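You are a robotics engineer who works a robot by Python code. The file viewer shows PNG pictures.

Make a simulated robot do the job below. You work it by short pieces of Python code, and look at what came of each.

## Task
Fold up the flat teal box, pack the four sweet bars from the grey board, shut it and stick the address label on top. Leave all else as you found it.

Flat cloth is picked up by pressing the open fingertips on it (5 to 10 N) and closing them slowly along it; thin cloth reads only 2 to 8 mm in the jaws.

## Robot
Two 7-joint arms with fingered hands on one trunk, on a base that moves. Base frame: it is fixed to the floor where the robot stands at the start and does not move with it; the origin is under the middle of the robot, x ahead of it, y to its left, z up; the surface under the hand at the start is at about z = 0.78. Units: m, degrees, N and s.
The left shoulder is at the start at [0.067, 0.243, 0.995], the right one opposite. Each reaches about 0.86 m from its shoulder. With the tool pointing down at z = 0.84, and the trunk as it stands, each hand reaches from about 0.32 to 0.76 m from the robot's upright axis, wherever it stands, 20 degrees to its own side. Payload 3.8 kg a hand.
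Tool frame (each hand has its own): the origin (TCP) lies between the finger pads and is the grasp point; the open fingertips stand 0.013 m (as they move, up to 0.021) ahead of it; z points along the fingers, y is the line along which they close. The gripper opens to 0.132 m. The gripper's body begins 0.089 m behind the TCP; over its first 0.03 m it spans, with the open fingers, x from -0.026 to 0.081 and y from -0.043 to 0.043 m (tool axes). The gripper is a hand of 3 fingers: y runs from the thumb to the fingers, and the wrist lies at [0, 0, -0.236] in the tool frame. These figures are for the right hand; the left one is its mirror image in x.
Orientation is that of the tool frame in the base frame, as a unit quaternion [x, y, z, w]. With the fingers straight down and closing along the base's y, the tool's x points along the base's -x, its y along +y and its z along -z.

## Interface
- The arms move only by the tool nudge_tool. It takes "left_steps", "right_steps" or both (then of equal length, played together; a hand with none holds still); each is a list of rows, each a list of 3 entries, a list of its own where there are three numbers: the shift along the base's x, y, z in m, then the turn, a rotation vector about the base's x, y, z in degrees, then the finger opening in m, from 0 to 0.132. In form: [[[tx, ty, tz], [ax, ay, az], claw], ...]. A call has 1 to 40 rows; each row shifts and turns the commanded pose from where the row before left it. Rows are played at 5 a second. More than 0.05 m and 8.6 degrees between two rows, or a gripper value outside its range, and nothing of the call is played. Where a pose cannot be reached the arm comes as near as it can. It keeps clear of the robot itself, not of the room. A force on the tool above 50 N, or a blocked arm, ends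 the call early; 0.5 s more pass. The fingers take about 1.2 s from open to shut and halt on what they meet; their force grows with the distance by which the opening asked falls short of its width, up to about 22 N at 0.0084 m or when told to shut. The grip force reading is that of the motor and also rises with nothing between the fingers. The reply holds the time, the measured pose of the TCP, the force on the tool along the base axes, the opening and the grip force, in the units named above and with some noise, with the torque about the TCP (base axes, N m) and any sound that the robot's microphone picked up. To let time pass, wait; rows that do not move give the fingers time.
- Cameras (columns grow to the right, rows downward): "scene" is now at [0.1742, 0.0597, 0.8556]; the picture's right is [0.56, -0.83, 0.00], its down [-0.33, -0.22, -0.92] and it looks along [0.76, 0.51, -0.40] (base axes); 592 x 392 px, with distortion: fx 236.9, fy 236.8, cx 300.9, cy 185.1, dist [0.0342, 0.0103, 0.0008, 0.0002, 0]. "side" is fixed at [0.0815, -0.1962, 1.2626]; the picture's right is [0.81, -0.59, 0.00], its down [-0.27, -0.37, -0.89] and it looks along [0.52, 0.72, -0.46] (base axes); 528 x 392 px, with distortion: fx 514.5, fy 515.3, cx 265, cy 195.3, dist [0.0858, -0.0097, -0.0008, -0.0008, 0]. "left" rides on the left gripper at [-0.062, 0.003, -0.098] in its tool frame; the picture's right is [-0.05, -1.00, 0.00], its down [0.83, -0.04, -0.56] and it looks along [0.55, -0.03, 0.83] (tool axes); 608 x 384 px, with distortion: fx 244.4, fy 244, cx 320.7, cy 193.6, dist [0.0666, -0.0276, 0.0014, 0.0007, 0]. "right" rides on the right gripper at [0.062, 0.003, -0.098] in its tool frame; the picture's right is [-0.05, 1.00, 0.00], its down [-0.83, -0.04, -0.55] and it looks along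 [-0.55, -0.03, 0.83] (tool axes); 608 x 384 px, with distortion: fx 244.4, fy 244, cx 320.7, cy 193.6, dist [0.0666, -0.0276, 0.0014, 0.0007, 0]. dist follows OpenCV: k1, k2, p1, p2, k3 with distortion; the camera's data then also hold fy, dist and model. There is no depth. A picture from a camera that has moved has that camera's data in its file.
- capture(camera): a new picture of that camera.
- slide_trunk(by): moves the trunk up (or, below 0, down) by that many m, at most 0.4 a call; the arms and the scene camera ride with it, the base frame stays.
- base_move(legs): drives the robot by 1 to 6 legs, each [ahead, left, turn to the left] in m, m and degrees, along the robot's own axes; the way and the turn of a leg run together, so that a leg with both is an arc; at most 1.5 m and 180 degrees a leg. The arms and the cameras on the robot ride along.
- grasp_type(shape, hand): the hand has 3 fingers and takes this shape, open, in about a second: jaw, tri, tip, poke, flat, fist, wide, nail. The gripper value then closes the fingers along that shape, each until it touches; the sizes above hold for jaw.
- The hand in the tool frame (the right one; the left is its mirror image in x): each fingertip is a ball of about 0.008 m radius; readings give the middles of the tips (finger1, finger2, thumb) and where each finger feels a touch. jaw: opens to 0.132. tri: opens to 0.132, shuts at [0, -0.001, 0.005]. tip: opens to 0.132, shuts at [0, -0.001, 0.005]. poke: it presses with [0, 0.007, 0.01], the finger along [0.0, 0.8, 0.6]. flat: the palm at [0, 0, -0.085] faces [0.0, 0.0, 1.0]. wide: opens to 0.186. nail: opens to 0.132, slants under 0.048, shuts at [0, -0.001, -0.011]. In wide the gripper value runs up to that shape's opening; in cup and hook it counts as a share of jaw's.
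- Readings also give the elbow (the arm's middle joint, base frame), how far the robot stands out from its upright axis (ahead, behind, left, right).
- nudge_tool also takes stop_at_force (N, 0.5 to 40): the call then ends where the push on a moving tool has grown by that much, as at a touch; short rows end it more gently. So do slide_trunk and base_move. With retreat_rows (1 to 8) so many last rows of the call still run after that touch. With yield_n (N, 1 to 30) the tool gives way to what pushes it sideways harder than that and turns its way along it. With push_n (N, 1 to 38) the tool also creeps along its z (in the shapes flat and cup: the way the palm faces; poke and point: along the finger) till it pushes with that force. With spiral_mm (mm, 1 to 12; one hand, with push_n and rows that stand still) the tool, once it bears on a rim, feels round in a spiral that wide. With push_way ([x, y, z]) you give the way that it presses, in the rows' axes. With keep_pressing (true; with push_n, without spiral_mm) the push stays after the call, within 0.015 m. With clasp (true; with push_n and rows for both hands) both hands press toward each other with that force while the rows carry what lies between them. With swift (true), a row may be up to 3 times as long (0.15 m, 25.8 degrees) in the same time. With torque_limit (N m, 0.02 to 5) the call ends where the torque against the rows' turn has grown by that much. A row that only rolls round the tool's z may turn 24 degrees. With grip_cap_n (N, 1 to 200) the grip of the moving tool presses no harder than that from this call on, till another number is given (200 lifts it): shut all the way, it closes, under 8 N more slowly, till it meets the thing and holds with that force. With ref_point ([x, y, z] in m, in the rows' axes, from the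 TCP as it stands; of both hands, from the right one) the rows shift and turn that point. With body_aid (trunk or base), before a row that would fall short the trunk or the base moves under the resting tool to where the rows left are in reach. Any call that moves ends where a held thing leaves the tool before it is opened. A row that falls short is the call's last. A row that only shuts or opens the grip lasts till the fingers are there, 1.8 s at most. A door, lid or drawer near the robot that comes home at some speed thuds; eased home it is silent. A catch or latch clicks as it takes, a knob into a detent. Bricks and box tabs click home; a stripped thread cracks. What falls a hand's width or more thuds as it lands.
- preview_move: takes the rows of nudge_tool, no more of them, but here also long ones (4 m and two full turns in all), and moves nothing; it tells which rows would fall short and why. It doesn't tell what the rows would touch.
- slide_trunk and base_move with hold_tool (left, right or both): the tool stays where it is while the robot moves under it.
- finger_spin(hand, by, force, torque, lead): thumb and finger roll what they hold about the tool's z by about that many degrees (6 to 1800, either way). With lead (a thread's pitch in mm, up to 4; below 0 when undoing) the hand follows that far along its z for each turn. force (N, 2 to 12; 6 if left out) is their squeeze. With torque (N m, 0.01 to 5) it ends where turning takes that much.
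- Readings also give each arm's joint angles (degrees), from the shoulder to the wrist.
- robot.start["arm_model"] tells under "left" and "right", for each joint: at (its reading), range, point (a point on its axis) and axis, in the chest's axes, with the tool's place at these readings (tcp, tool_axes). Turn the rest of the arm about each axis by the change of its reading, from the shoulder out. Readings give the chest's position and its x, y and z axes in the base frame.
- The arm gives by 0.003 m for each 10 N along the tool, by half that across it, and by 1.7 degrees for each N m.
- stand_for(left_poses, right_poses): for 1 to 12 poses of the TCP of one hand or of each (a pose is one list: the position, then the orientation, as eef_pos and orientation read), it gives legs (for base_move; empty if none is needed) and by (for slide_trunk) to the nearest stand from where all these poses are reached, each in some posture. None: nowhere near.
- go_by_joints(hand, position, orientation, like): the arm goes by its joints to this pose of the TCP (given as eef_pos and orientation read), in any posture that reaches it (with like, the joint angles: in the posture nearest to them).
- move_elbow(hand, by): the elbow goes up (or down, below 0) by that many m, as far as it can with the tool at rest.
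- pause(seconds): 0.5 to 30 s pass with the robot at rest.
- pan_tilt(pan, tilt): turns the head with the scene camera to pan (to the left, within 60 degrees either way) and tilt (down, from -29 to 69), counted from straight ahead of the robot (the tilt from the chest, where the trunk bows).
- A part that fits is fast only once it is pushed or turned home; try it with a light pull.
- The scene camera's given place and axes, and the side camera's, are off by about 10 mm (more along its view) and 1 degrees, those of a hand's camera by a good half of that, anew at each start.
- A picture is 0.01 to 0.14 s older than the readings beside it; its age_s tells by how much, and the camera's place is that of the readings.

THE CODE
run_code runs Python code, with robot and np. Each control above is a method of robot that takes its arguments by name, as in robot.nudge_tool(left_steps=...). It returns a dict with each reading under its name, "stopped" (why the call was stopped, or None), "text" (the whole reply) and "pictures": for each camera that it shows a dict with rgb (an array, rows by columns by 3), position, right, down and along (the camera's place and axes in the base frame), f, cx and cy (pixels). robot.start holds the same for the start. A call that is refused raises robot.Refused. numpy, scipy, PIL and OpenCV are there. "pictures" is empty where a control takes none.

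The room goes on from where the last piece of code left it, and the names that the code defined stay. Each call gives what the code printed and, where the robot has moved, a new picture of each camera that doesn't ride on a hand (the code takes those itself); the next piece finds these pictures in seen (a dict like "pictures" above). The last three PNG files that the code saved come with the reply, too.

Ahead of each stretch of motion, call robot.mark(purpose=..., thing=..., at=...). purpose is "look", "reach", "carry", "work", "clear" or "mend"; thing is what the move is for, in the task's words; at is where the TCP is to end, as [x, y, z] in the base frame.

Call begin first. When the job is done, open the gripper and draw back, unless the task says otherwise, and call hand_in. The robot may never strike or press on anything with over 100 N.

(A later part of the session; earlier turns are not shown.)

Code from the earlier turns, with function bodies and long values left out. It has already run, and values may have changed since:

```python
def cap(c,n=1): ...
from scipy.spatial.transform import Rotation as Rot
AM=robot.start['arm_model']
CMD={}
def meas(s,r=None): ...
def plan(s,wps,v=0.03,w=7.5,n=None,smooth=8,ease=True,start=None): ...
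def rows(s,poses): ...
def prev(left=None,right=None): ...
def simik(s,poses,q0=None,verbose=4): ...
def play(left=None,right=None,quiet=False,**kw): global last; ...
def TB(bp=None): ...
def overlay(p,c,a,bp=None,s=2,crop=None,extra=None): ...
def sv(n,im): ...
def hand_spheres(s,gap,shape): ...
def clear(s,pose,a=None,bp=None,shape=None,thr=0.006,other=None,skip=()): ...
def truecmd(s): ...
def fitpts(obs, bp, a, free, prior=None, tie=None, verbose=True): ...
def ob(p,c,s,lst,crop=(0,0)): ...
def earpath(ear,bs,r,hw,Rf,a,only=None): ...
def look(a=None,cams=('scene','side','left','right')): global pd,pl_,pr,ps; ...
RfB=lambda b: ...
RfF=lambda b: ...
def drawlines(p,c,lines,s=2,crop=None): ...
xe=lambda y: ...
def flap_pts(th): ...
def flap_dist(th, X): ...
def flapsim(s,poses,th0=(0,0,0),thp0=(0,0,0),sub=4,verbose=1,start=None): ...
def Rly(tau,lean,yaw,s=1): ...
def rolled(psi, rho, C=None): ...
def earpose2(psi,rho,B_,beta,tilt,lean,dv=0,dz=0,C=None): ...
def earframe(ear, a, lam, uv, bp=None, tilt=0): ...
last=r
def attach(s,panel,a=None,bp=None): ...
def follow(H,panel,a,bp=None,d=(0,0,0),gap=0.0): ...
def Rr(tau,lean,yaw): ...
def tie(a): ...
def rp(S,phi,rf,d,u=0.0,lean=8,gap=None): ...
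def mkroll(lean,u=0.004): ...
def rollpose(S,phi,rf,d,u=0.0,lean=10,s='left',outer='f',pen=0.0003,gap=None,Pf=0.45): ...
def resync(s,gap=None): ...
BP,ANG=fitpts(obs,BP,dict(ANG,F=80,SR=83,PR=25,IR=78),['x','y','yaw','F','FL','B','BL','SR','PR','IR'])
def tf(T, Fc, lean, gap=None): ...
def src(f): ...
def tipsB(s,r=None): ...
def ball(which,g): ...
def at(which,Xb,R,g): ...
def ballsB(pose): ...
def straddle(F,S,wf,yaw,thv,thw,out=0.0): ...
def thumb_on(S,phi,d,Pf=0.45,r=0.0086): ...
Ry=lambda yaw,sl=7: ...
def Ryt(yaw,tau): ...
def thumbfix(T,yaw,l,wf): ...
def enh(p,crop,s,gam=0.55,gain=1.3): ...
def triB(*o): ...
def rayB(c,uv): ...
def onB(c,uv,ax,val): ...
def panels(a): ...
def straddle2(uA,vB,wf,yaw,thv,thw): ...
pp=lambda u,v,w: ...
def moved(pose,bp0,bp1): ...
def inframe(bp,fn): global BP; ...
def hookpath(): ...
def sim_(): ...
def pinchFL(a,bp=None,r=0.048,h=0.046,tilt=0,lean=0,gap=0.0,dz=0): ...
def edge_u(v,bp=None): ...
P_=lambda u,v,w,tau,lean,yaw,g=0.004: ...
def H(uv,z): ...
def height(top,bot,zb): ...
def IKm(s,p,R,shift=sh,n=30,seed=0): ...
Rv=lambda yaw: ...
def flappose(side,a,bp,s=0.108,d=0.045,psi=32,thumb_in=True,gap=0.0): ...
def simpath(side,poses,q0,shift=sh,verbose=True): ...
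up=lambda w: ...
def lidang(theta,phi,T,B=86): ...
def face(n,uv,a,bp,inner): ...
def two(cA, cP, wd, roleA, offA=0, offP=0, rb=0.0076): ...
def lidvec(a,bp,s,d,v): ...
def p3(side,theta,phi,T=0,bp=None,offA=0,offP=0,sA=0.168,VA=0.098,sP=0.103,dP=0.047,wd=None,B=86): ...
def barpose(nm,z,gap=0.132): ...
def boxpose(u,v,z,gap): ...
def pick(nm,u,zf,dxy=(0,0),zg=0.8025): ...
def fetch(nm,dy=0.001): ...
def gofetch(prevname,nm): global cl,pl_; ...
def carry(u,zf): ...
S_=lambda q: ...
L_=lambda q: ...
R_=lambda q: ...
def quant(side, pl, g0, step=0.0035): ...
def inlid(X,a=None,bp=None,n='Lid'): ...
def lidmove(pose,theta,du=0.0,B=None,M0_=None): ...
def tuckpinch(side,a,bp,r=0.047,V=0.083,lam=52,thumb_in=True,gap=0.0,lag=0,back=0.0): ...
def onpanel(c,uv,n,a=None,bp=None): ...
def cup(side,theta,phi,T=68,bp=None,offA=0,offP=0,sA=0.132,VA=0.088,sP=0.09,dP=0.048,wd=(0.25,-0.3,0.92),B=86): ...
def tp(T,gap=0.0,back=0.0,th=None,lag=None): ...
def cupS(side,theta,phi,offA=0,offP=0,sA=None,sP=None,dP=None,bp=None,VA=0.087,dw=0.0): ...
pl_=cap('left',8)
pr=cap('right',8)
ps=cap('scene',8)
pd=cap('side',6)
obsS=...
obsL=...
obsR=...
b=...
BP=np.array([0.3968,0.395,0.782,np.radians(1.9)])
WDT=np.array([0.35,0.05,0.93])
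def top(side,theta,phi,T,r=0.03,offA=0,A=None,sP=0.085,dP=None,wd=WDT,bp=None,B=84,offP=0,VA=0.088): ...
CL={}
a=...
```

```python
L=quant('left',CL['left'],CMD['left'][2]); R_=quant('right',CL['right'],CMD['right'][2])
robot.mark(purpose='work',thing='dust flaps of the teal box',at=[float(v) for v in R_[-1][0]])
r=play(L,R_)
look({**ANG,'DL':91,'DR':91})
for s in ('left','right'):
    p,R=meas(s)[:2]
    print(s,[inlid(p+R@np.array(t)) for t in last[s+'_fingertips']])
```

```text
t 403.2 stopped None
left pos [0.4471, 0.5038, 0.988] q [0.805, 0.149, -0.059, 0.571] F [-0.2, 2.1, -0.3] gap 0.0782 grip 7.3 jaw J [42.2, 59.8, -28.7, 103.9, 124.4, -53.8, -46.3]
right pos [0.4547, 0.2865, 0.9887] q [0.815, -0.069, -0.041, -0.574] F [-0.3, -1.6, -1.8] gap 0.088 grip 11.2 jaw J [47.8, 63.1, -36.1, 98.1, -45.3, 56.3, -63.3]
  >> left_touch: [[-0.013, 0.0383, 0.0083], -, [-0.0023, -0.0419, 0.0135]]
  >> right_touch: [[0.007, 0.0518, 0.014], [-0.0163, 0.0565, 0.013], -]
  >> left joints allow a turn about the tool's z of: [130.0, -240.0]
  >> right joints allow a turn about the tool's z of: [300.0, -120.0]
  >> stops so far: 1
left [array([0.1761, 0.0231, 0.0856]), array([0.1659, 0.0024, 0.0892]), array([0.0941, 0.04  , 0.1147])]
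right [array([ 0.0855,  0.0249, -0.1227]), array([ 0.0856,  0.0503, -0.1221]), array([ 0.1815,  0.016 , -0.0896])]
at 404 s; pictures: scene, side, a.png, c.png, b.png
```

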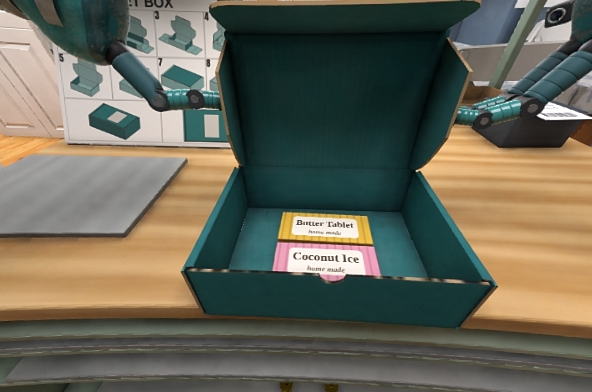

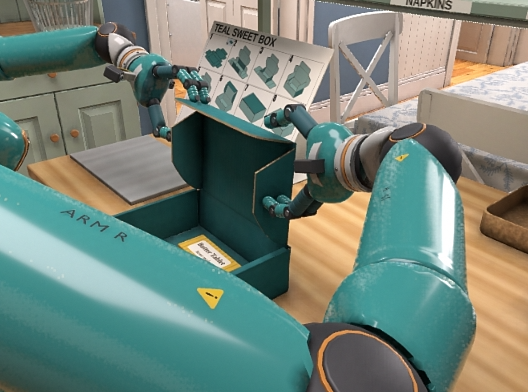

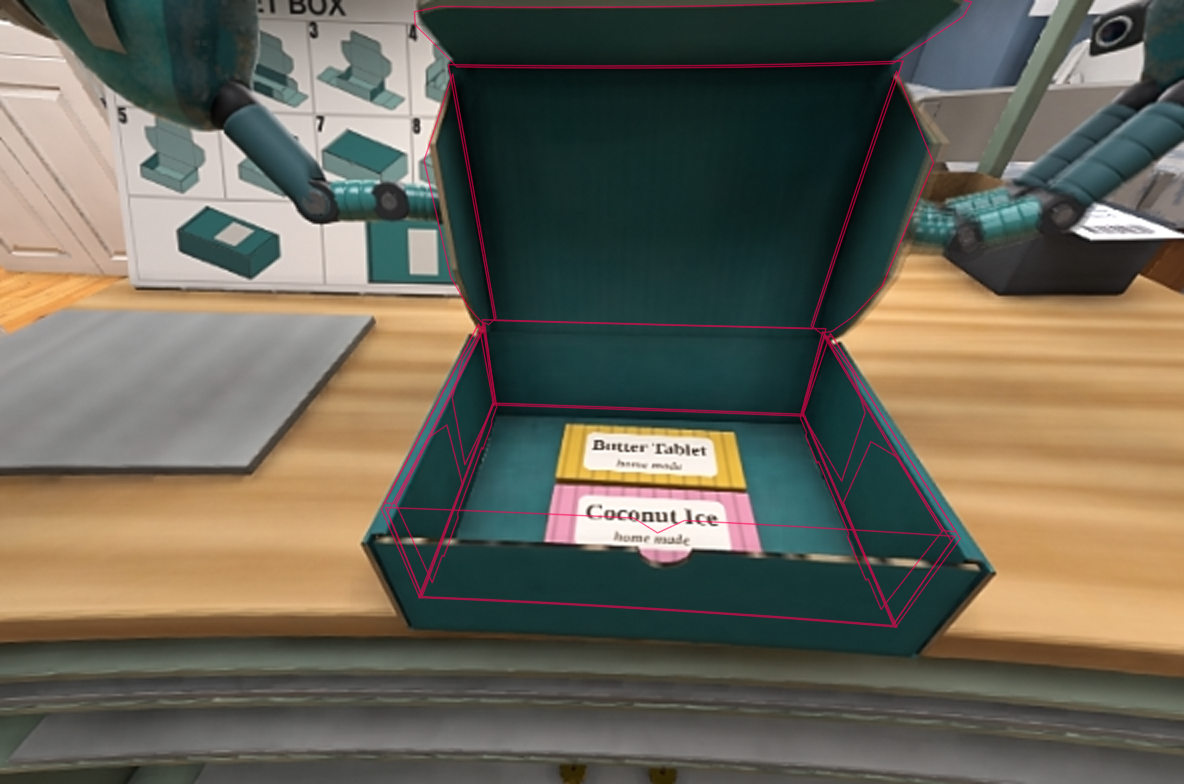

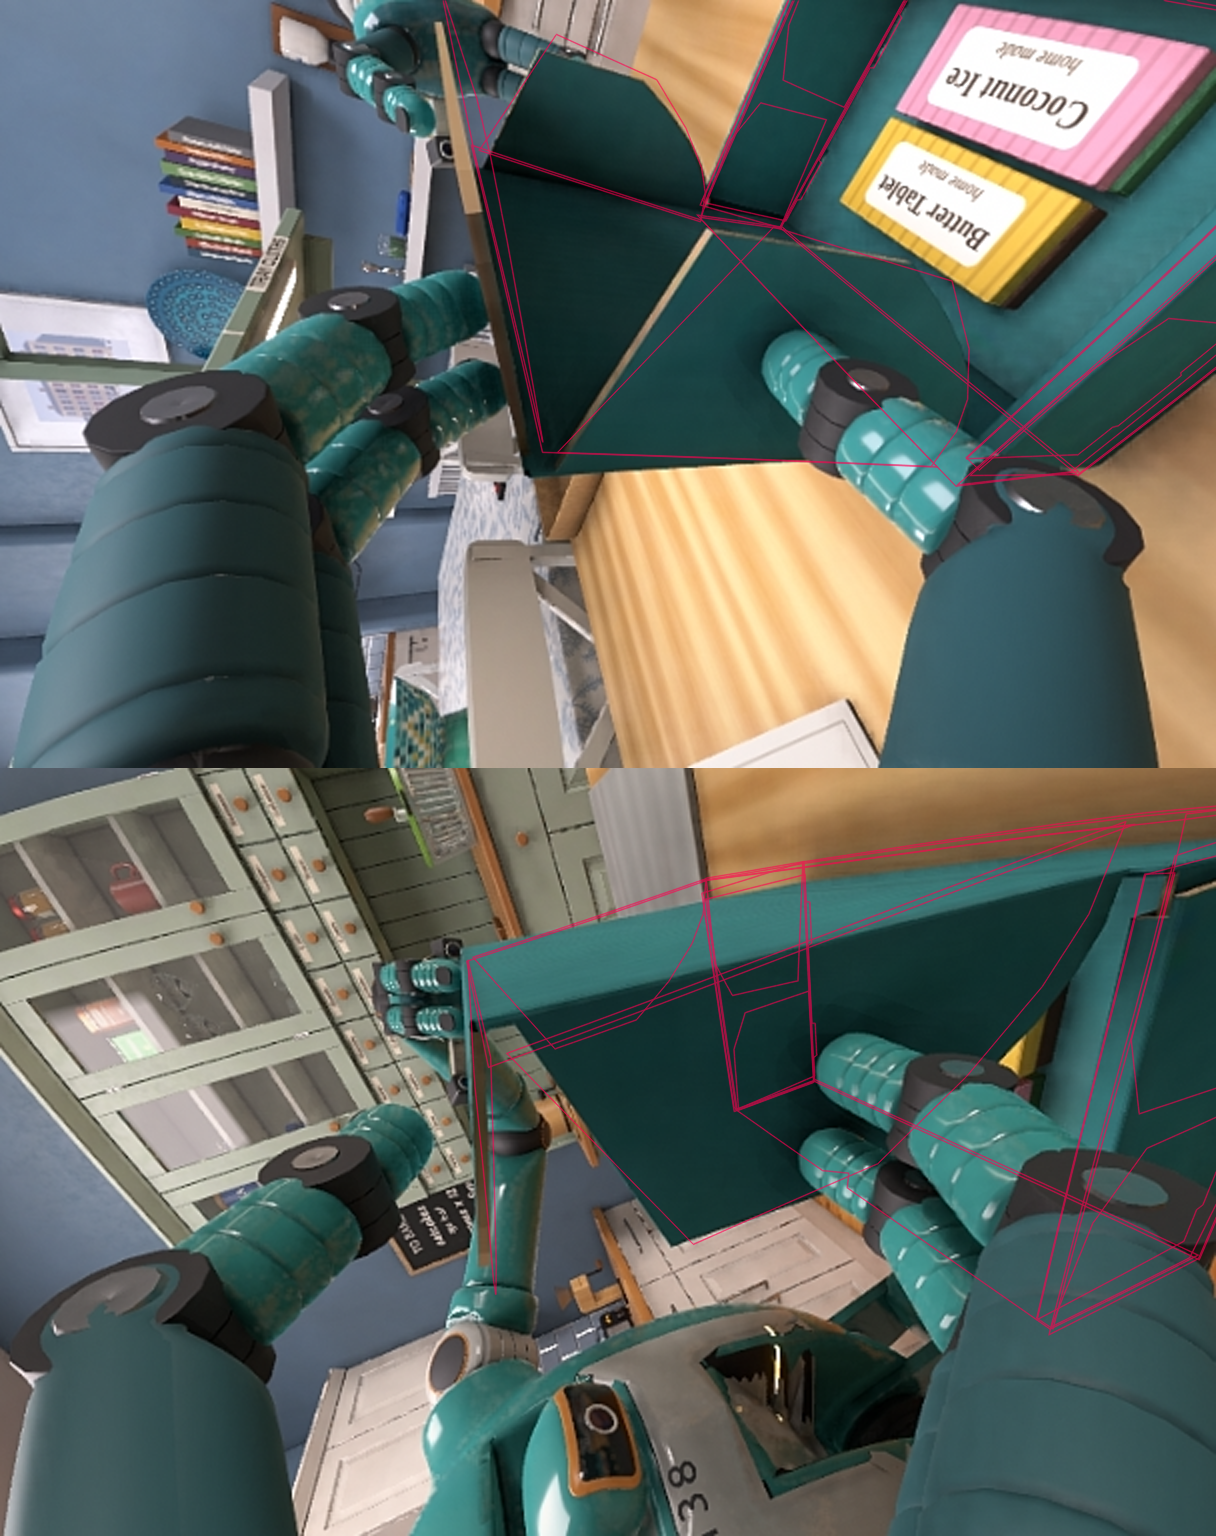

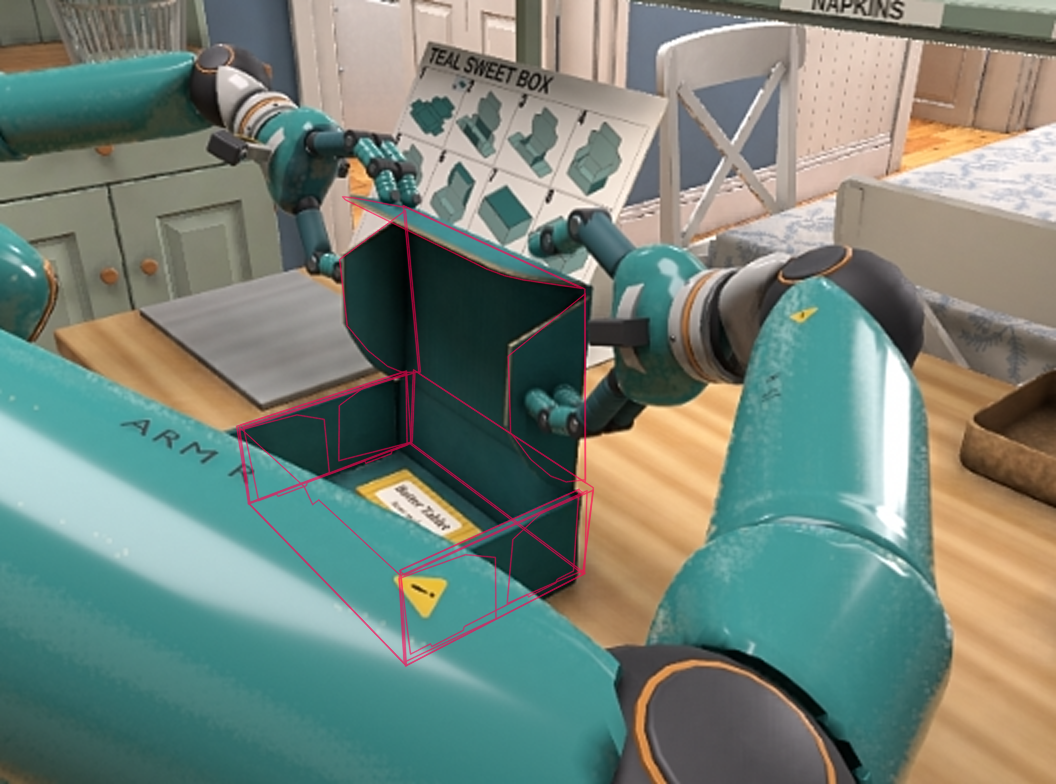

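```python
ps=cap('scene',1); pd=cap('side',1); pl_=cap('left',1); pr=cap('right',1)
sv('a.png',enh(ps,(160,0,520,340),3.2))
sv('b.png',enh(pd,(130,40,380,310),4))
r=robot.preview_move(right_steps=[[[0,0,0],[0,0,0],float(CMD['right'][2])]])
print(r['text'][:1500]); print(CMD['left'][2],CMD['right'][2])
c=robot.capture(camera='scene'); print([k for k in c.keys()]); print(c['text'][:1500])
```

```text
every row is in reach
right fingertips at the last pose, as now bent (base frame): [[0.458, 0.275, 0.937], [0.435, 0.277, 0.942], [0.463, 0.309, 1.037]]
0.0868421784355359 0.085088144431841
['stopped', 'text', 'taken', 'pictures']
taken
at 404 s; pictures: scene, side, a.png, b.png
```

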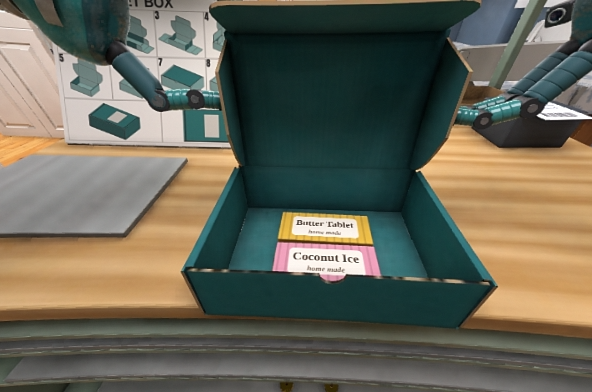

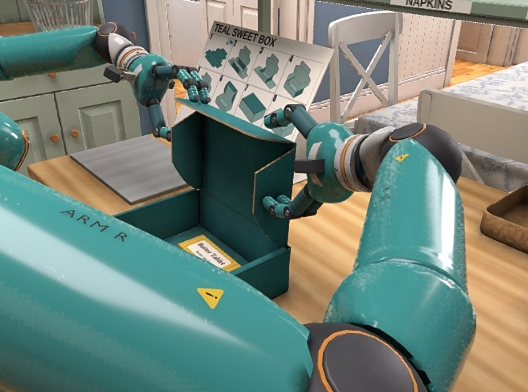

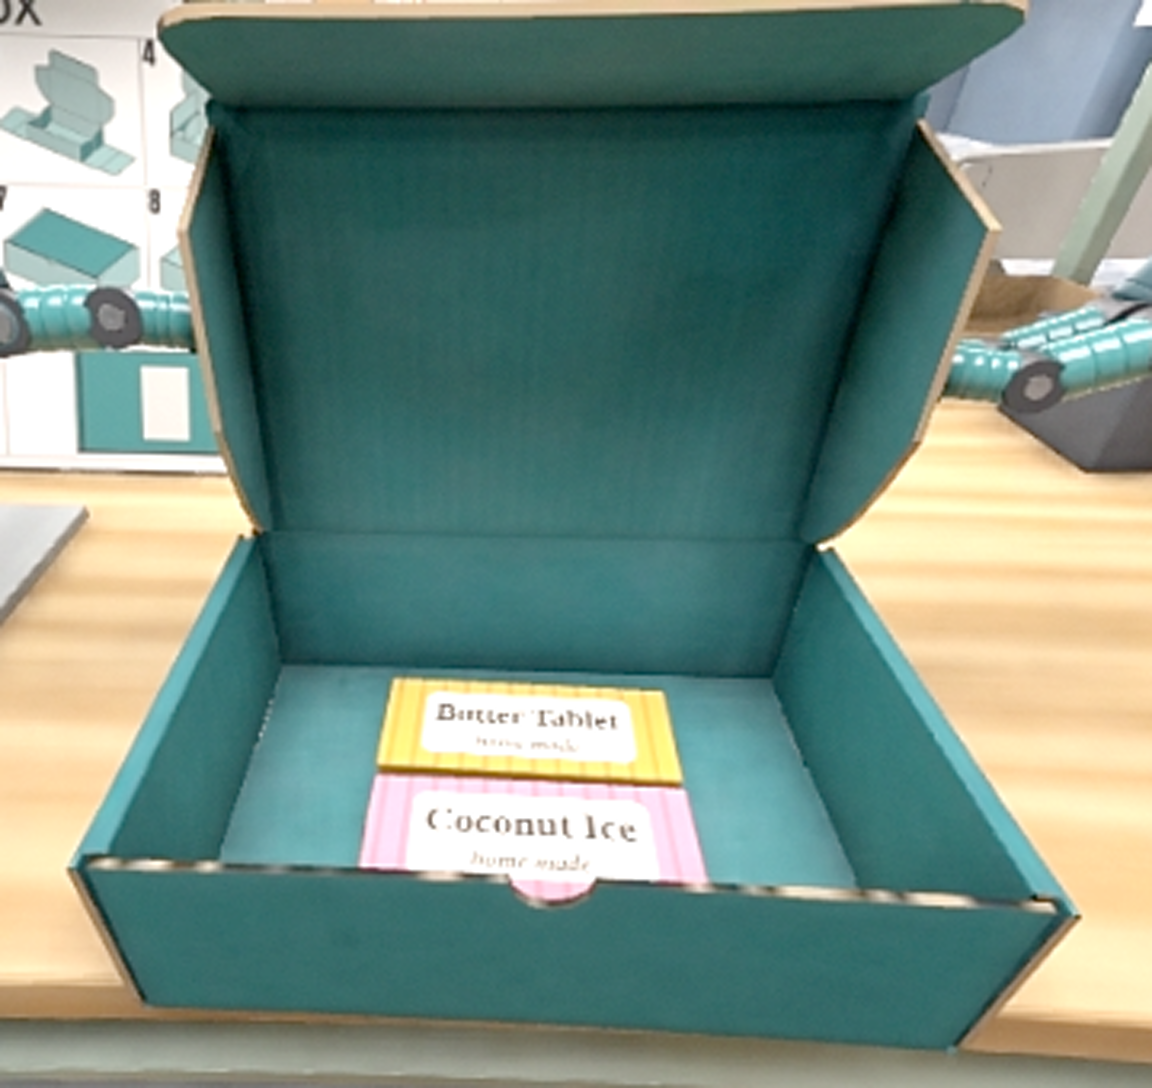

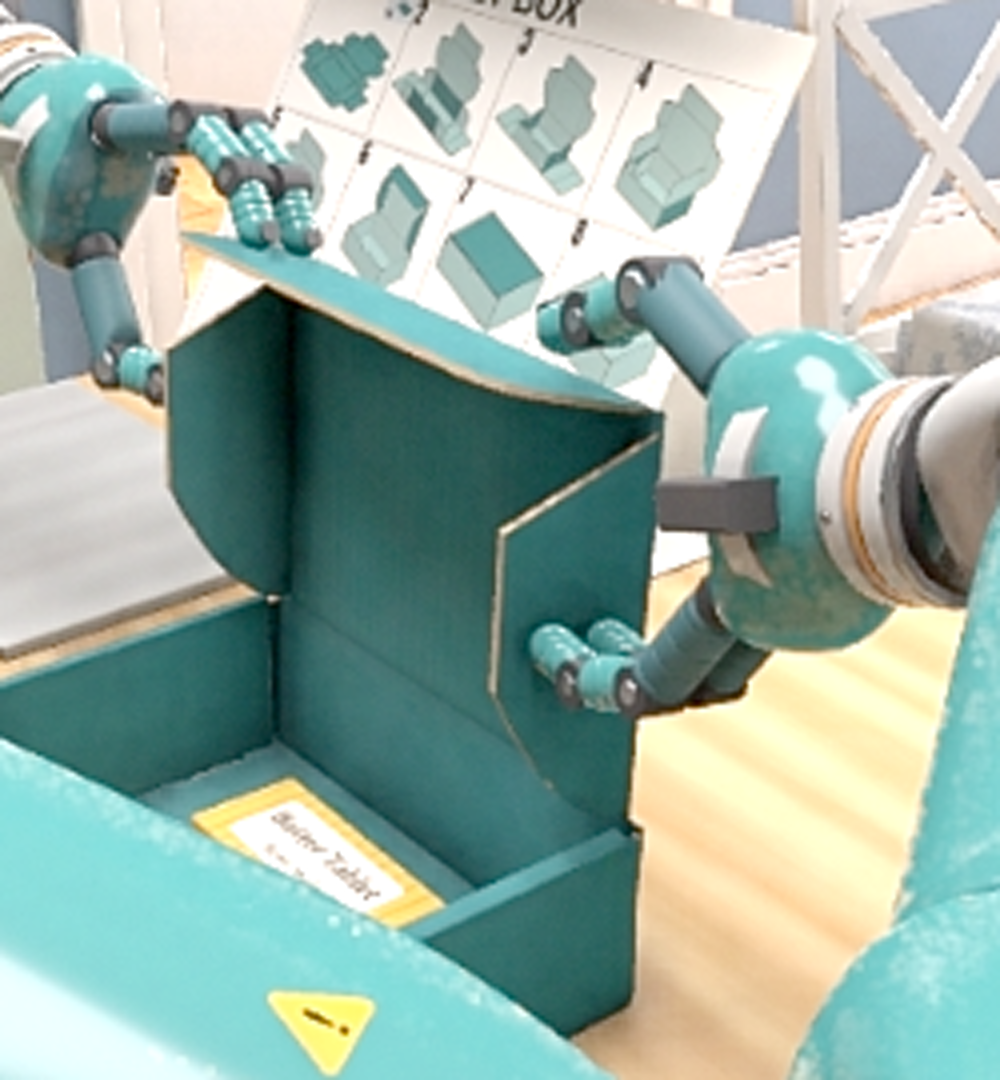

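```python
T_,O_=panels(ANG)
for n in ('F','B','Lid','T','DL','DR'): print(n,[(round(u,4),round(v,4)) for u,v in O_[n]])
print(O_.keys())
```

```text
F [(-0.079, -0.121), (-0.079, 0.121), (-0.1527, 0.121), (-0.1527, 0.011), (-0.143, 0), (-0.1527, -0.011), (-0.1527, -0.121)]
B [(0.079, -0.121), (0.079, 0.121), (0.1535, 0.121), (0.1535, -0.121)]
Lid [(0.1535, -0.112), (0.1535, 0.112), (0.3071, 0.112), (0.3071, -0.112)]
T [(0.3071, -0.108), (0.3071, 0.108), (0.358, 0.107), (0.37, 0.102), (0.375, 0.09), (0.375, -0.09), (0.37, -0.102), (0.358, -0.107)]
DL [(0.155, 0.112), (0.161, 0.13), (0.172, 0.144), (0.193, 0.161), (0.2209, 0.177), (0.2782, 0.1762), (0.303, 0.112)]
DR [(0.155, -0.112), (0.161, -0.13), (0.172, -0.144), (0.193, -0.161), (0.2209, -0.177), (0.2782, -0.1762), (0.303, -0.112)]
dict_keys(['bot', 'F', 'B', 'Lid', 'T', 'FL', 'BL', 'DL', 'SL', 'PL', 'IL', 'FR', 'BR', 'DR', 'SR', 'PR', 'IR'])
at 404 s; pictures: none, as the robot has not moved
```

```python
obs=ob(ps,'scene',3.2,[('F',(-0.1527,0.121),(82,860)),('F',(-0.1527,-0.121),(1056,908)),('F',(-0.079,0.121),(143,1002)),('F',(-0.079,-0.121),(955,1048)),
  ('Lid',(0.1535,0.112),(260,532)),('Lid',(0.1535,-0.112),(812,541)),('DL',(0.303,0.112),(218,125)),('DR',(0.303,-0.112),(920,123)),
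  ('DL',(0.2782,0.1762),(184,232)),('DL',(0.2209,0.177),(219,432)),('DR',(0.2782,-0.1762),(993,230)),('DR',(0.2209,-0.177),(918,440)),
  ('T',(0.375,0.09),(200,12)),('T',(0.375,-0.09),(975,8))],crop=(160,0))
obs+=ob(pd,'side',4,[('DR',(0.2782,-0.1762),(501,532)),('DR',(0.2209,-0.177),(494,692)),('DR',(0.303,-0.112),(657,434)),('DL',(0.2782,0.1762),(168,352)),('DL',(0.2209,0.177),(170,485)),('DL',(0.303,0.112),(268,287))],crop=(130,40))
b,a=fitpts(obs,BP,{**ANG,'DL':91,'DR':91},['x','y','yaw','B','Lid','DL','DR','T'])
print(180-a['B']-a['Lid'])
for s in ('left','right'):
    p,R=meas(s)[:2]
    print(s,[inlid(p+R@np.array(t),a,b) for t in last[s+'_fingertips']])
sv('a.png',overlay(ps,'scene',a,b,s=2)); sv('c.png',np.vstack([overlay(pl_,'left',a,b,s=2),overlay(pr,'right',a,b,s=2)]))
```

```text
bp [0.3821 0.3936 0.782  0.0411] yaw 2.36 {'F': 90.5, 'B': 82.9, 'Lid': 2.7, 'T': 75.4, 'FR': 88.0, 'FL': 89.0, 'BR': 88.0, 'BL': 89.0, 'DR': 90.7, 'DL': 96.4, 'SR': 90.0, 'SL': 90.0, 'PR': 88.0, 'PL': 88.0, 'IR': 92.0, 'IL': 92.0}
 resid [0.8 0.5 1.9 3.9 3.8 4.8 2.1 3.1 0.6 0.2 0.2 1.1 2.3 4.1 0.2 0.9 2.1 1.3 0.6 9.6]
94.39588397861999
left [array([0.1735, 0.0285, 0.0859]), array([0.1657, 0.0068, 0.0893]), array([0.0902, 0.036 , 0.1151])]
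right [array([ 0.0832,  0.0218, -0.1224]), array([ 0.0804,  0.0471, -0.1216]), array([ 0.1796,  0.0235, -0.0893])]
at 404 s; pictures: a.png, c.png
```

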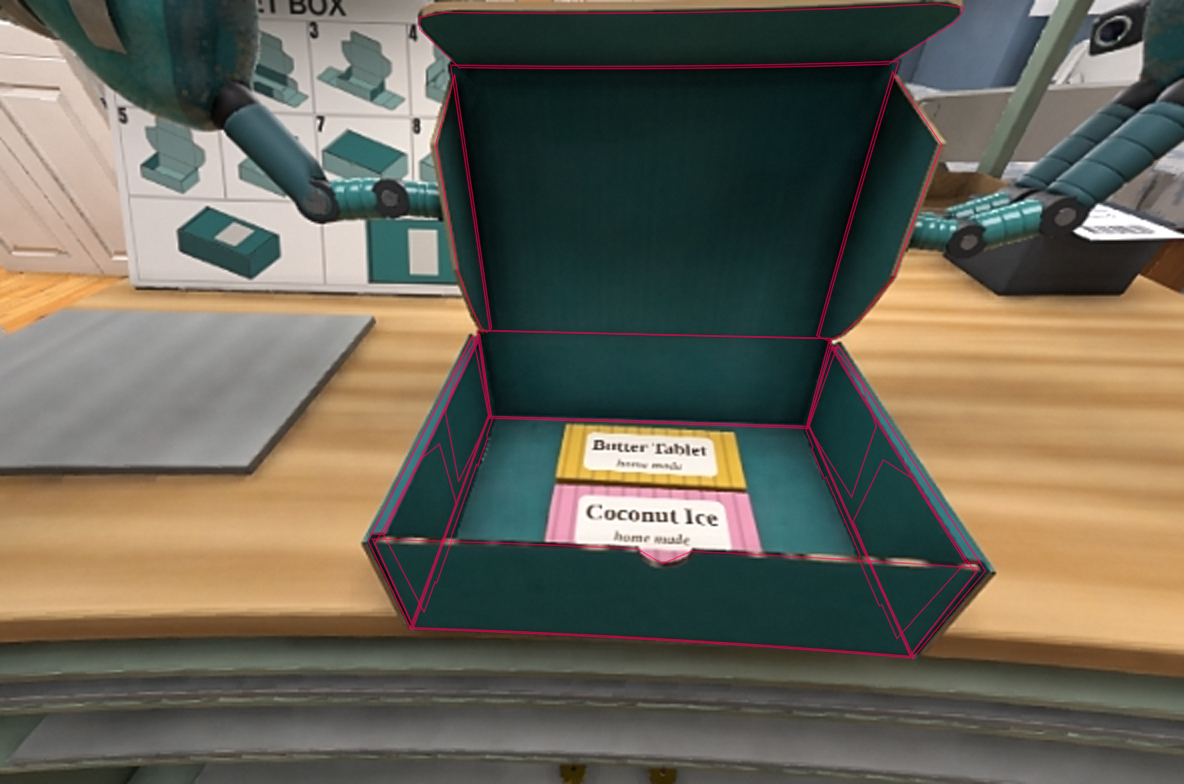

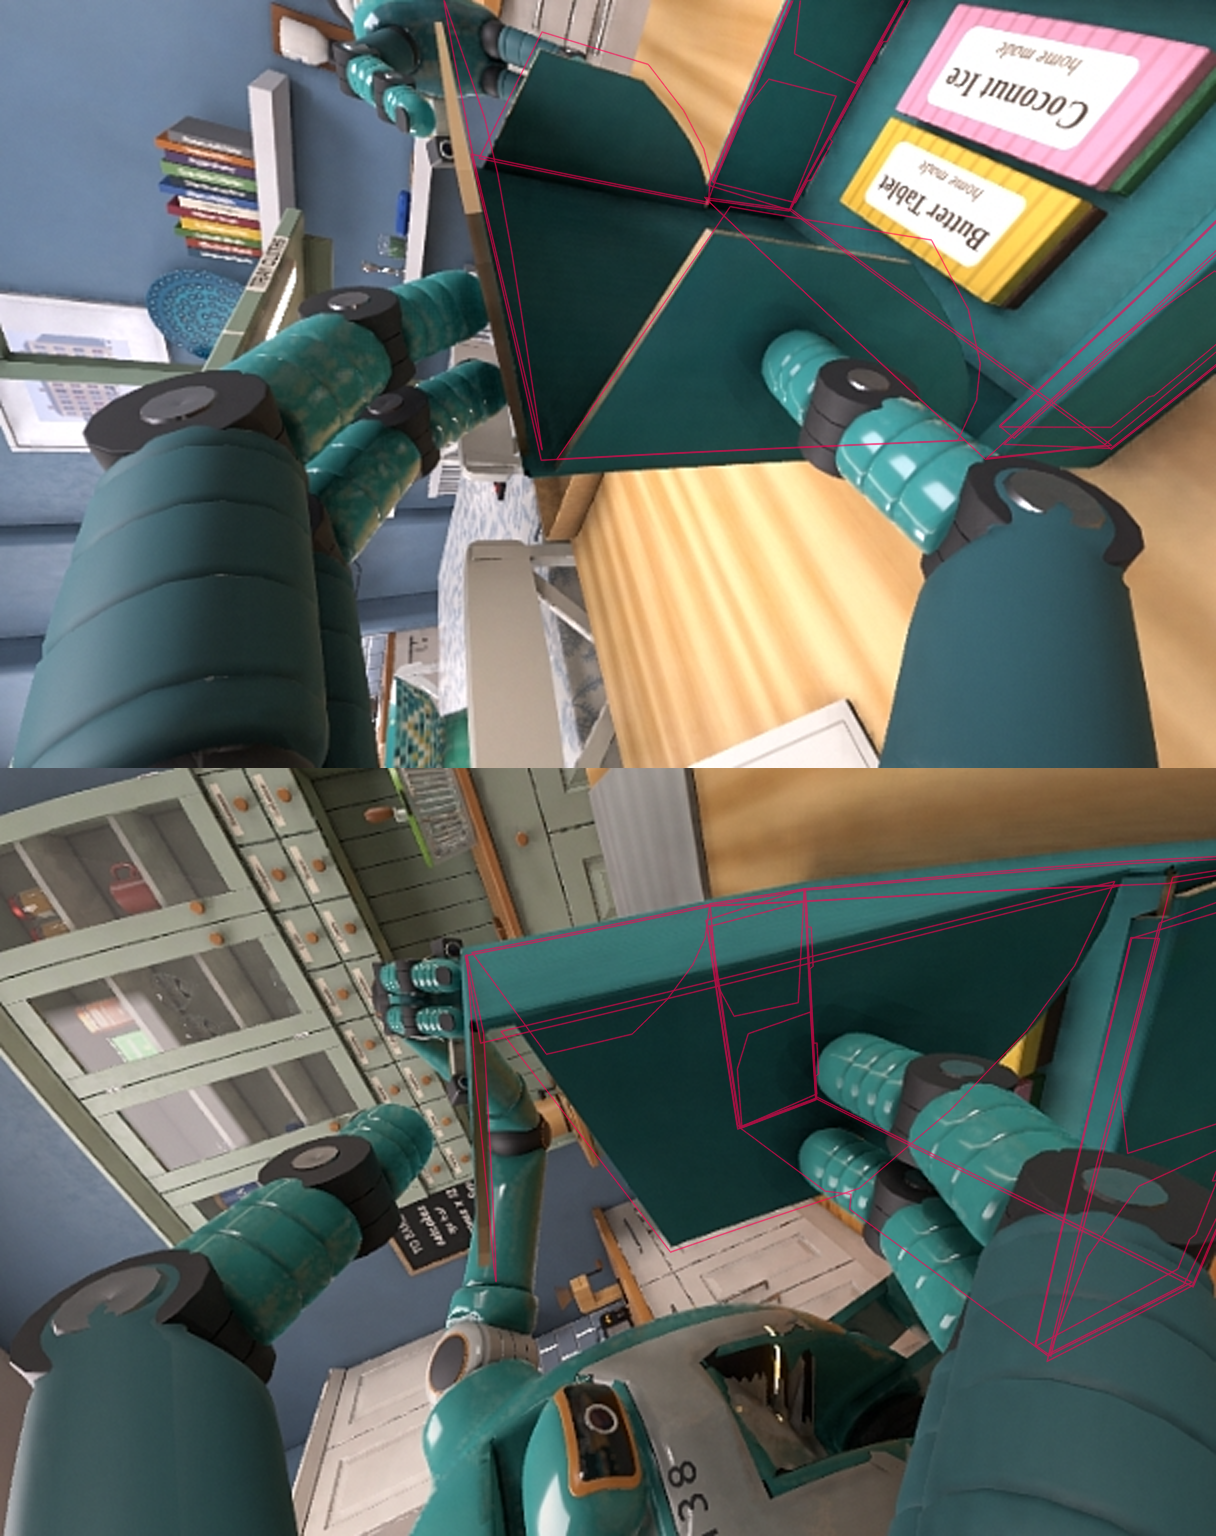

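```python
BP=b.copy(); ANG={**ANG,**{k:a[k] for k in ('B','Lid','DL','DR','T')}}
print(np.array(AM['left']['range']).round(0).T); print(np.array(AM['right']['range']).round(0).T)
def desc(side,th,T,f,bp=None,B=84):
    L=side=='left'
    return top(side,th,(92 if L else 92),T,r=(0.02 if L else 0.027),sP=(0.090 if L else 0.083)+f*(0.005 if L else 0.01),dP=(0.04 if L else 0.036),bp=bp,B=B,offP=(0.0 if L else 0.002))
DS={}
for s in ('left','right'):
    print(s,'now',CMD[s][0].round(4),Rot.from_matrix(CMD[s][1]).as_quat().round(3),round(CMD[s][2],4))
    W=[]
    for th,T,f in [(94.4,76,0),(90,82,0),(84,86,0.1),(76,86,0.3),(68,86,0.5),(60,86,0.75),(52,86,1)]:
        p=desc(s,th,T,f); W.append(p)
        aa=lidang(th,92,T,84)
        print(' ',th,p[0].round(4),Rot.from_matrix(p[1]).as_quat().round(3),round(p[2],4),[inlid(p[0]+p[1]@ball(k,p[2]),aa).round(3).tolist() for k in ('f1','f2','th')],clear(s,p,aa,thr=0.004))
    DS[s]=W
    simik(s,W,verbose=1)
```

```text
[[ -66.  -23. -147.    2. -164. -115. -172.]
 [ 170.  147.  147.  144.  164.  115.  172.]]
[[ -66.  -23. -147.    2. -164. -115. -172.]
 [ 170.  147.  147.  144.  164.  115.  172.]]
left now [0.4475 0.5048 0.9892] [ 0.803  0.151 -0.057  0.573] 0.0868
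  94.4 [0.4455 0.5041 0.9871] [ 0.817  0.161 -0.078  0.548] 0.0695 [[0.164, 0.005, 0.089], [0.17, 0.028, 0.086], [0.09, 0.039, 0.12]] ['Lid:f2tip0 3', 'T:f1tip0 -1', 'DL:thtip0 -2']
  90 [0.4348 0.5036 0.9848] [ 0.822  0.136 -0.044  0.551] 0.0683 [[0.163, 0.006, 0.089], [0.168, 0.029, 0.086], [0.09, 0.039, 0.12]] ['Lid:f2tip0 2', 'T:f2tip0 -1', 'DL:thtip0 -2']
  84 [0.4211 0.5031 0.9809] [0.826 0.105 0.001 0.553] 0.0671 [[0.163, 0.007, 0.089], [0.168, 0.03, 0.086], [0.091, 0.039, 0.12]] ['Lid:f2tip0 2', 'T:f2tip0 -1', 'DL:thtip0 -2']
  76 [0.4039 0.5023 0.9742] [0.827 0.067 0.058 0.555] 0.0663 [[0.163, 0.007, 0.089], [0.168, 0.03, 0.086], [0.092, 0.039, 0.12]] ['Lid:f2tip0 2', 'T:f2tip0 -1', 'DL:thtip0 -2']
  68 [0.3877 0.5017 0.9651] [0.824 0.029 0.115 0.554] 0.0654 [[0.163, 0.007, 0.089], [0.168, 0.03, 0.086], [0.093, 0.039, 0.12]] ['Lid:f2tip0 2', 'T:f2tip0 -1', 'DL:thtip0 -2']
  60 [0.3728 0.501  0.9539] [ 0.817 -0.008  0.171  0.55 ] 0.0643 [[0.163, 0.007, 0.089], [0.168, 0.03, 0.086], [0.094, 0.039, 0.12]] ['Lid:f2tip0 2', 'T:f2tip0 -1', 'DL:thtip0 -2']
  52 [0.3596 0.5005 0.9408] [ 0.807 -0.045  0.227  0.544] 0.0633 [[0.163, 0.007, 0.089], [0.168, 0.03, 0.086], [0.095, 0.039, 0.12]] ['Lid:f2tip0 2', 'T:f2tip0 -1', 'DL:thtip0 -2']
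l 0 [0.445 0.504 0.987] [ 45.  60. -30. 103. 123. -56. -42.] 0.0 0.0 elb [0.19 0.89 1.05] wr [0.43 0.72 1.08]
l 1 [0.435 0.504 0.985] [ 42.  61. -29. 107. 121. -53. -45.] 0.0 0.0 elb [0.18 0.9  1.04] wr [0.42 0.72 1.08]
l 2 [0.421 0.503 0.981] [ 38.  63. -27. 112. 118. -50. -48.] 0.0 0.0 elb [0.16 0.9  1.04] wr [0.39 0.72 1.07]
l 3 [0.404 0.502 0.974] [ 32.  64. -25. 118. 114. -45. -53.] 0.0 0.0 elb [0.14 0.91 1.03] wr [0.36 0.72 1.06]
l 4 [0.388 0.502 0.965] [ 27.  64. -24. 123. 109. -40. -58.] 0.0 0.0 elb [0.12 0.92 1.03] wr [0.34 0.72 1.05]
l 5 [0.373 0.501 0.954] [ 21.  64. -23. 126. 105. -35. -64.] 0.0 0.0 elb [0.09 0.92 1.02] wr [0.31 0.71 1.03]
l 6 [0.36  0.5   0.941] [ 15.  62. -22. 129. 101. -31. -72.] 0.0 0.0 elb [0.07 0.92 1.  ] wr [0.28 0.71 1.01]
right now [0.4552 0.2882 0.9896] [ 0.814 -0.072 -0.041 -0.575] 0.0851
  94.4 [0.4527 0.2873 0.9845] [ 0.827 -0.072 -0.061 -0.555] 0.0762 [[0.082, 0.024, -0.123], [0.084, 0.047, -0.121], [0.169, 0.023, -0.088]] ['T:thtip0 -1', 'DR:f2tip0 1']
  90 [0.4421 0.2869 0.9813] [ 0.831 -0.046 -0.026 -0.554] 0.0736 [[0.082, 0.024, -0.123], [0.084, 0.047, -0.121], [0.166, 0.025, -0.088]] ['T:thtip0 -1', 'DR:f2tip0 1']
  84 [0.4288 0.2864 0.9769] [ 0.833 -0.014  0.019 -0.553] 0.0709 [[0.083, 0.024, -0.123], [0.085, 0.047, -0.121], [0.164, 0.025, -0.088]] ['T:thtip0 -1', 'DR:f2tip0 1']
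  76 [0.412  0.2857 0.9705] [ 0.831  0.023  0.077 -0.551] 0.0691 [[0.085, 0.024, -0.123], [0.087, 0.047, -0.121], [0.164, 0.025, -0.088]] ['T:thtip0 -1', 'DR:f2tip0 1']
  68 [0.3962 0.285  0.9618] [ 0.824  0.06   0.134 -0.547] 0.0673 [[0.087, 0.024, -0.123], [0.089, 0.047, -0.121], [0.164, 0.025, -0.088]] ['T:thtip0 -1', 'DR:f2tip0 1']
  60 [0.3814 0.2845 0.9512] [ 0.815  0.095  0.191 -0.539] 0.065 [[0.089, 0.024, -0.123], [0.092, 0.047, -0.121], [0.164, 0.025, -0.088]] ['T:thtip0 -1', 'DR:f2tip0 1']
  52 [0.3682 0.2839 0.9385] [ 0.802  0.129  0.248 -0.528] 0.0628 [[0.092, 0.024, -0.123], [0.094, 0.047, -0.121], [0.164, 0.025, -0.088]] ['T:thtip0 -1', 'DR:f2tip0 1']
r 0 [0.453 0.287 0.984] [ 50.  63. -38.  97. -46.  58. -61.] 0.0 0.0 elb [ 0.2  -0.09  1.07] wr [0.46 0.07 1.07]
r 1 [0.442 0.287 0.981] [ 47.  65. -37. 101. -48.  55. -64.] 0.0 0.0 elb [ 0.19 -0.1   1.07] wr [0.44 0.07 1.07]
r 2 [0.429 0.286 0.977] [ 44.  67. -35. 106. -50.  51. -68.] 0.0 0.0 elb [ 0.17 -0.11  1.07] wr [0.42 0.07 1.07]
r 3 [0.412 0.286 0.971] [ 38.  68. -33. 112. -53.  46. -74.] 0.0 0.0 elb [ 0.15 -0.12  1.06] wr [0.39 0.07 1.06]
r 4 [0.396 0.285 0.962] [ 32.  70. -30. 117. -56.  40. -80.] 0.0 0.0 elb [ 0.13 -0.12  1.06] wr [0.36 0.07 1.05]
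r 5 [0.381 0.284 0.951] [ 26.  70. -28. 121. -59.  35. -87.] 0.0 0.0 elb [ 0.11 -0.13  1.05] wr [0.33 0.07 1.03]
r 6 [0.368 0.284 0.939] [ 19.  68. -26. 124. -62.  31. -95.] 0.0 0.0 elb [ 0.08 -0.13  1.04] wr [0.31 0.07 1.01]
at 404 s; pictures: none, as the robot has not moved
```

```python
def desc(side,th,T,f,bp=None,B=84):
    L=side=='left'
    p=top(side,th,92,T,r=(0.02 if L else 0.027),sP=(0.090 if L else 0.083)+f*(0.005 if L else 0.01),dP=(0.04 if L else 0.036),bp=bp,B=B,offP=(-0.0035 if L else 0.0))
    return [p[0],p[1],p[2]+(0.008 if L else 0.004)]
seq=[(93,78,0),(90,83,0),(86,86,0.1),(81,86,0.2),(76,86,0.3),(71,86,0.45),(66,86,0.6),(61,86,0.75),(56,86,0.9),(52,86,1)]
PL={s:quant(s,[desc(s,*q) for q in seq],CMD[s][2]) for s in ('left','right')}
for s in PL: print(s,[round(p[2],4) for p in PL[s]]); print(np.round([np.linalg.norm(r[0]) for r in rows(s,PL[s])],4),np.round([np.linalg.norm(r[1]) for r in rows(s,PL[s])],1))
prev(PL['left'],PL['right'])
robot.mark(purpose='work',thing='lid of the teal box',at=[float(v) for v in PL['right'][-1][0]])
r=play(PL['left'],PL['right'])
a=lidang(52,92,86,84)
look(a)
for s in ('left','right'):
    p,R=meas(s)[:2]
    print(s,[inlid(p+R@np.array(t),a) for t in last[s+'_fingertips']])
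```

```text
left [np.float64(0.0758), np.float64(0.0758), np.float64(0.0758), np.float64(0.0758), np.float64(0.0758), np.float64(0.0758), np.float64(0.0717), np.float64(0.0717), np.float64(0.0717), np.float64(0.0717)]
[0.0067 0.0073 0.0094 0.0115 0.0116 0.0115 0.0125 0.0115 0.0116 0.0093] [1.7 3.5 4.2 4.9 4.9 4.9 4.9 4.9 4.9 3.9]
right [np.float64(0.0786), np.float64(0.0786), np.float64(0.0742), np.float64(0.0742), np.float64(0.0742), np.float64(0.0742), np.float64(0.0696), np.float64(0.0696), np.float64(0.0696), np.float64(0.066)]
[0.0085 0.0073 0.0098 0.0111 0.0112 0.0112 0.0119 0.0113 0.0114 0.0098] [2.1 3.5 4.2 4.9 4.9 4.9 4.9 4.9 4.9 3.9]
PREVIEW: every row is in reach
left fingertips at the last pose, as now bent (base frame): [[0.337, 0.476, 0.97], [0.358, 0.481, 0.979], [0.373, 0.508, 0.906]]
right fingertips at the last pose, as now bent (base frame): [[0.404, 0.268, 0.902], [0.383, 0.27, 0.89], [0.343, 0.309, 0.979]]
t 407.1 stopped None
left pos [0.3593, 0.4984, 0.9398] q [0.797, -0.047, 0.225, 0.559] F [0.5, 1.7, -0.2] gap 0.0724 grip 0.1 jaw J [15.2, 61.4, -22.8, 127.6, 105.7, -30.8, -77.7]
right pos [0.368, 0.2831, 0.9373] q [0.796, 0.133, 0.247, -0.537] F [-1.0, 0.1, 2.1] gap 0.0598 grip 0.9 jaw J [18.5, 67.2, -25.1, 123.3, -60.0, 32.7, -98.2]
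  >> left_touch: [-, -, [-0.0009, -0.042, 0.0117]]
  >> right_touch: [-, [-0.0161, 0.0376, 0.0154], [0.001, -0.0328, 0.0071]]
  >> left joints allow a turn about the tool's z of: [100.0, -300.0]
  >> right joints allow a turn about the tool's z of: [360.0, -80.0]
  >> stops so far: 1
left [array([0.1712, 0.0292, 0.0837]), array([0.1663, 0.0063, 0.0867]), array([0.0895, 0.042 , 0.1175])]
right [array([ 0.0943,  0.024 , -0.1202]), array([ 0.0955,  0.0479, -0.1189]), array([ 0.165 ,  0.0267, -0.0899])]
at 407 s; pictures: scene, side, a.png, c.png, b.png
```

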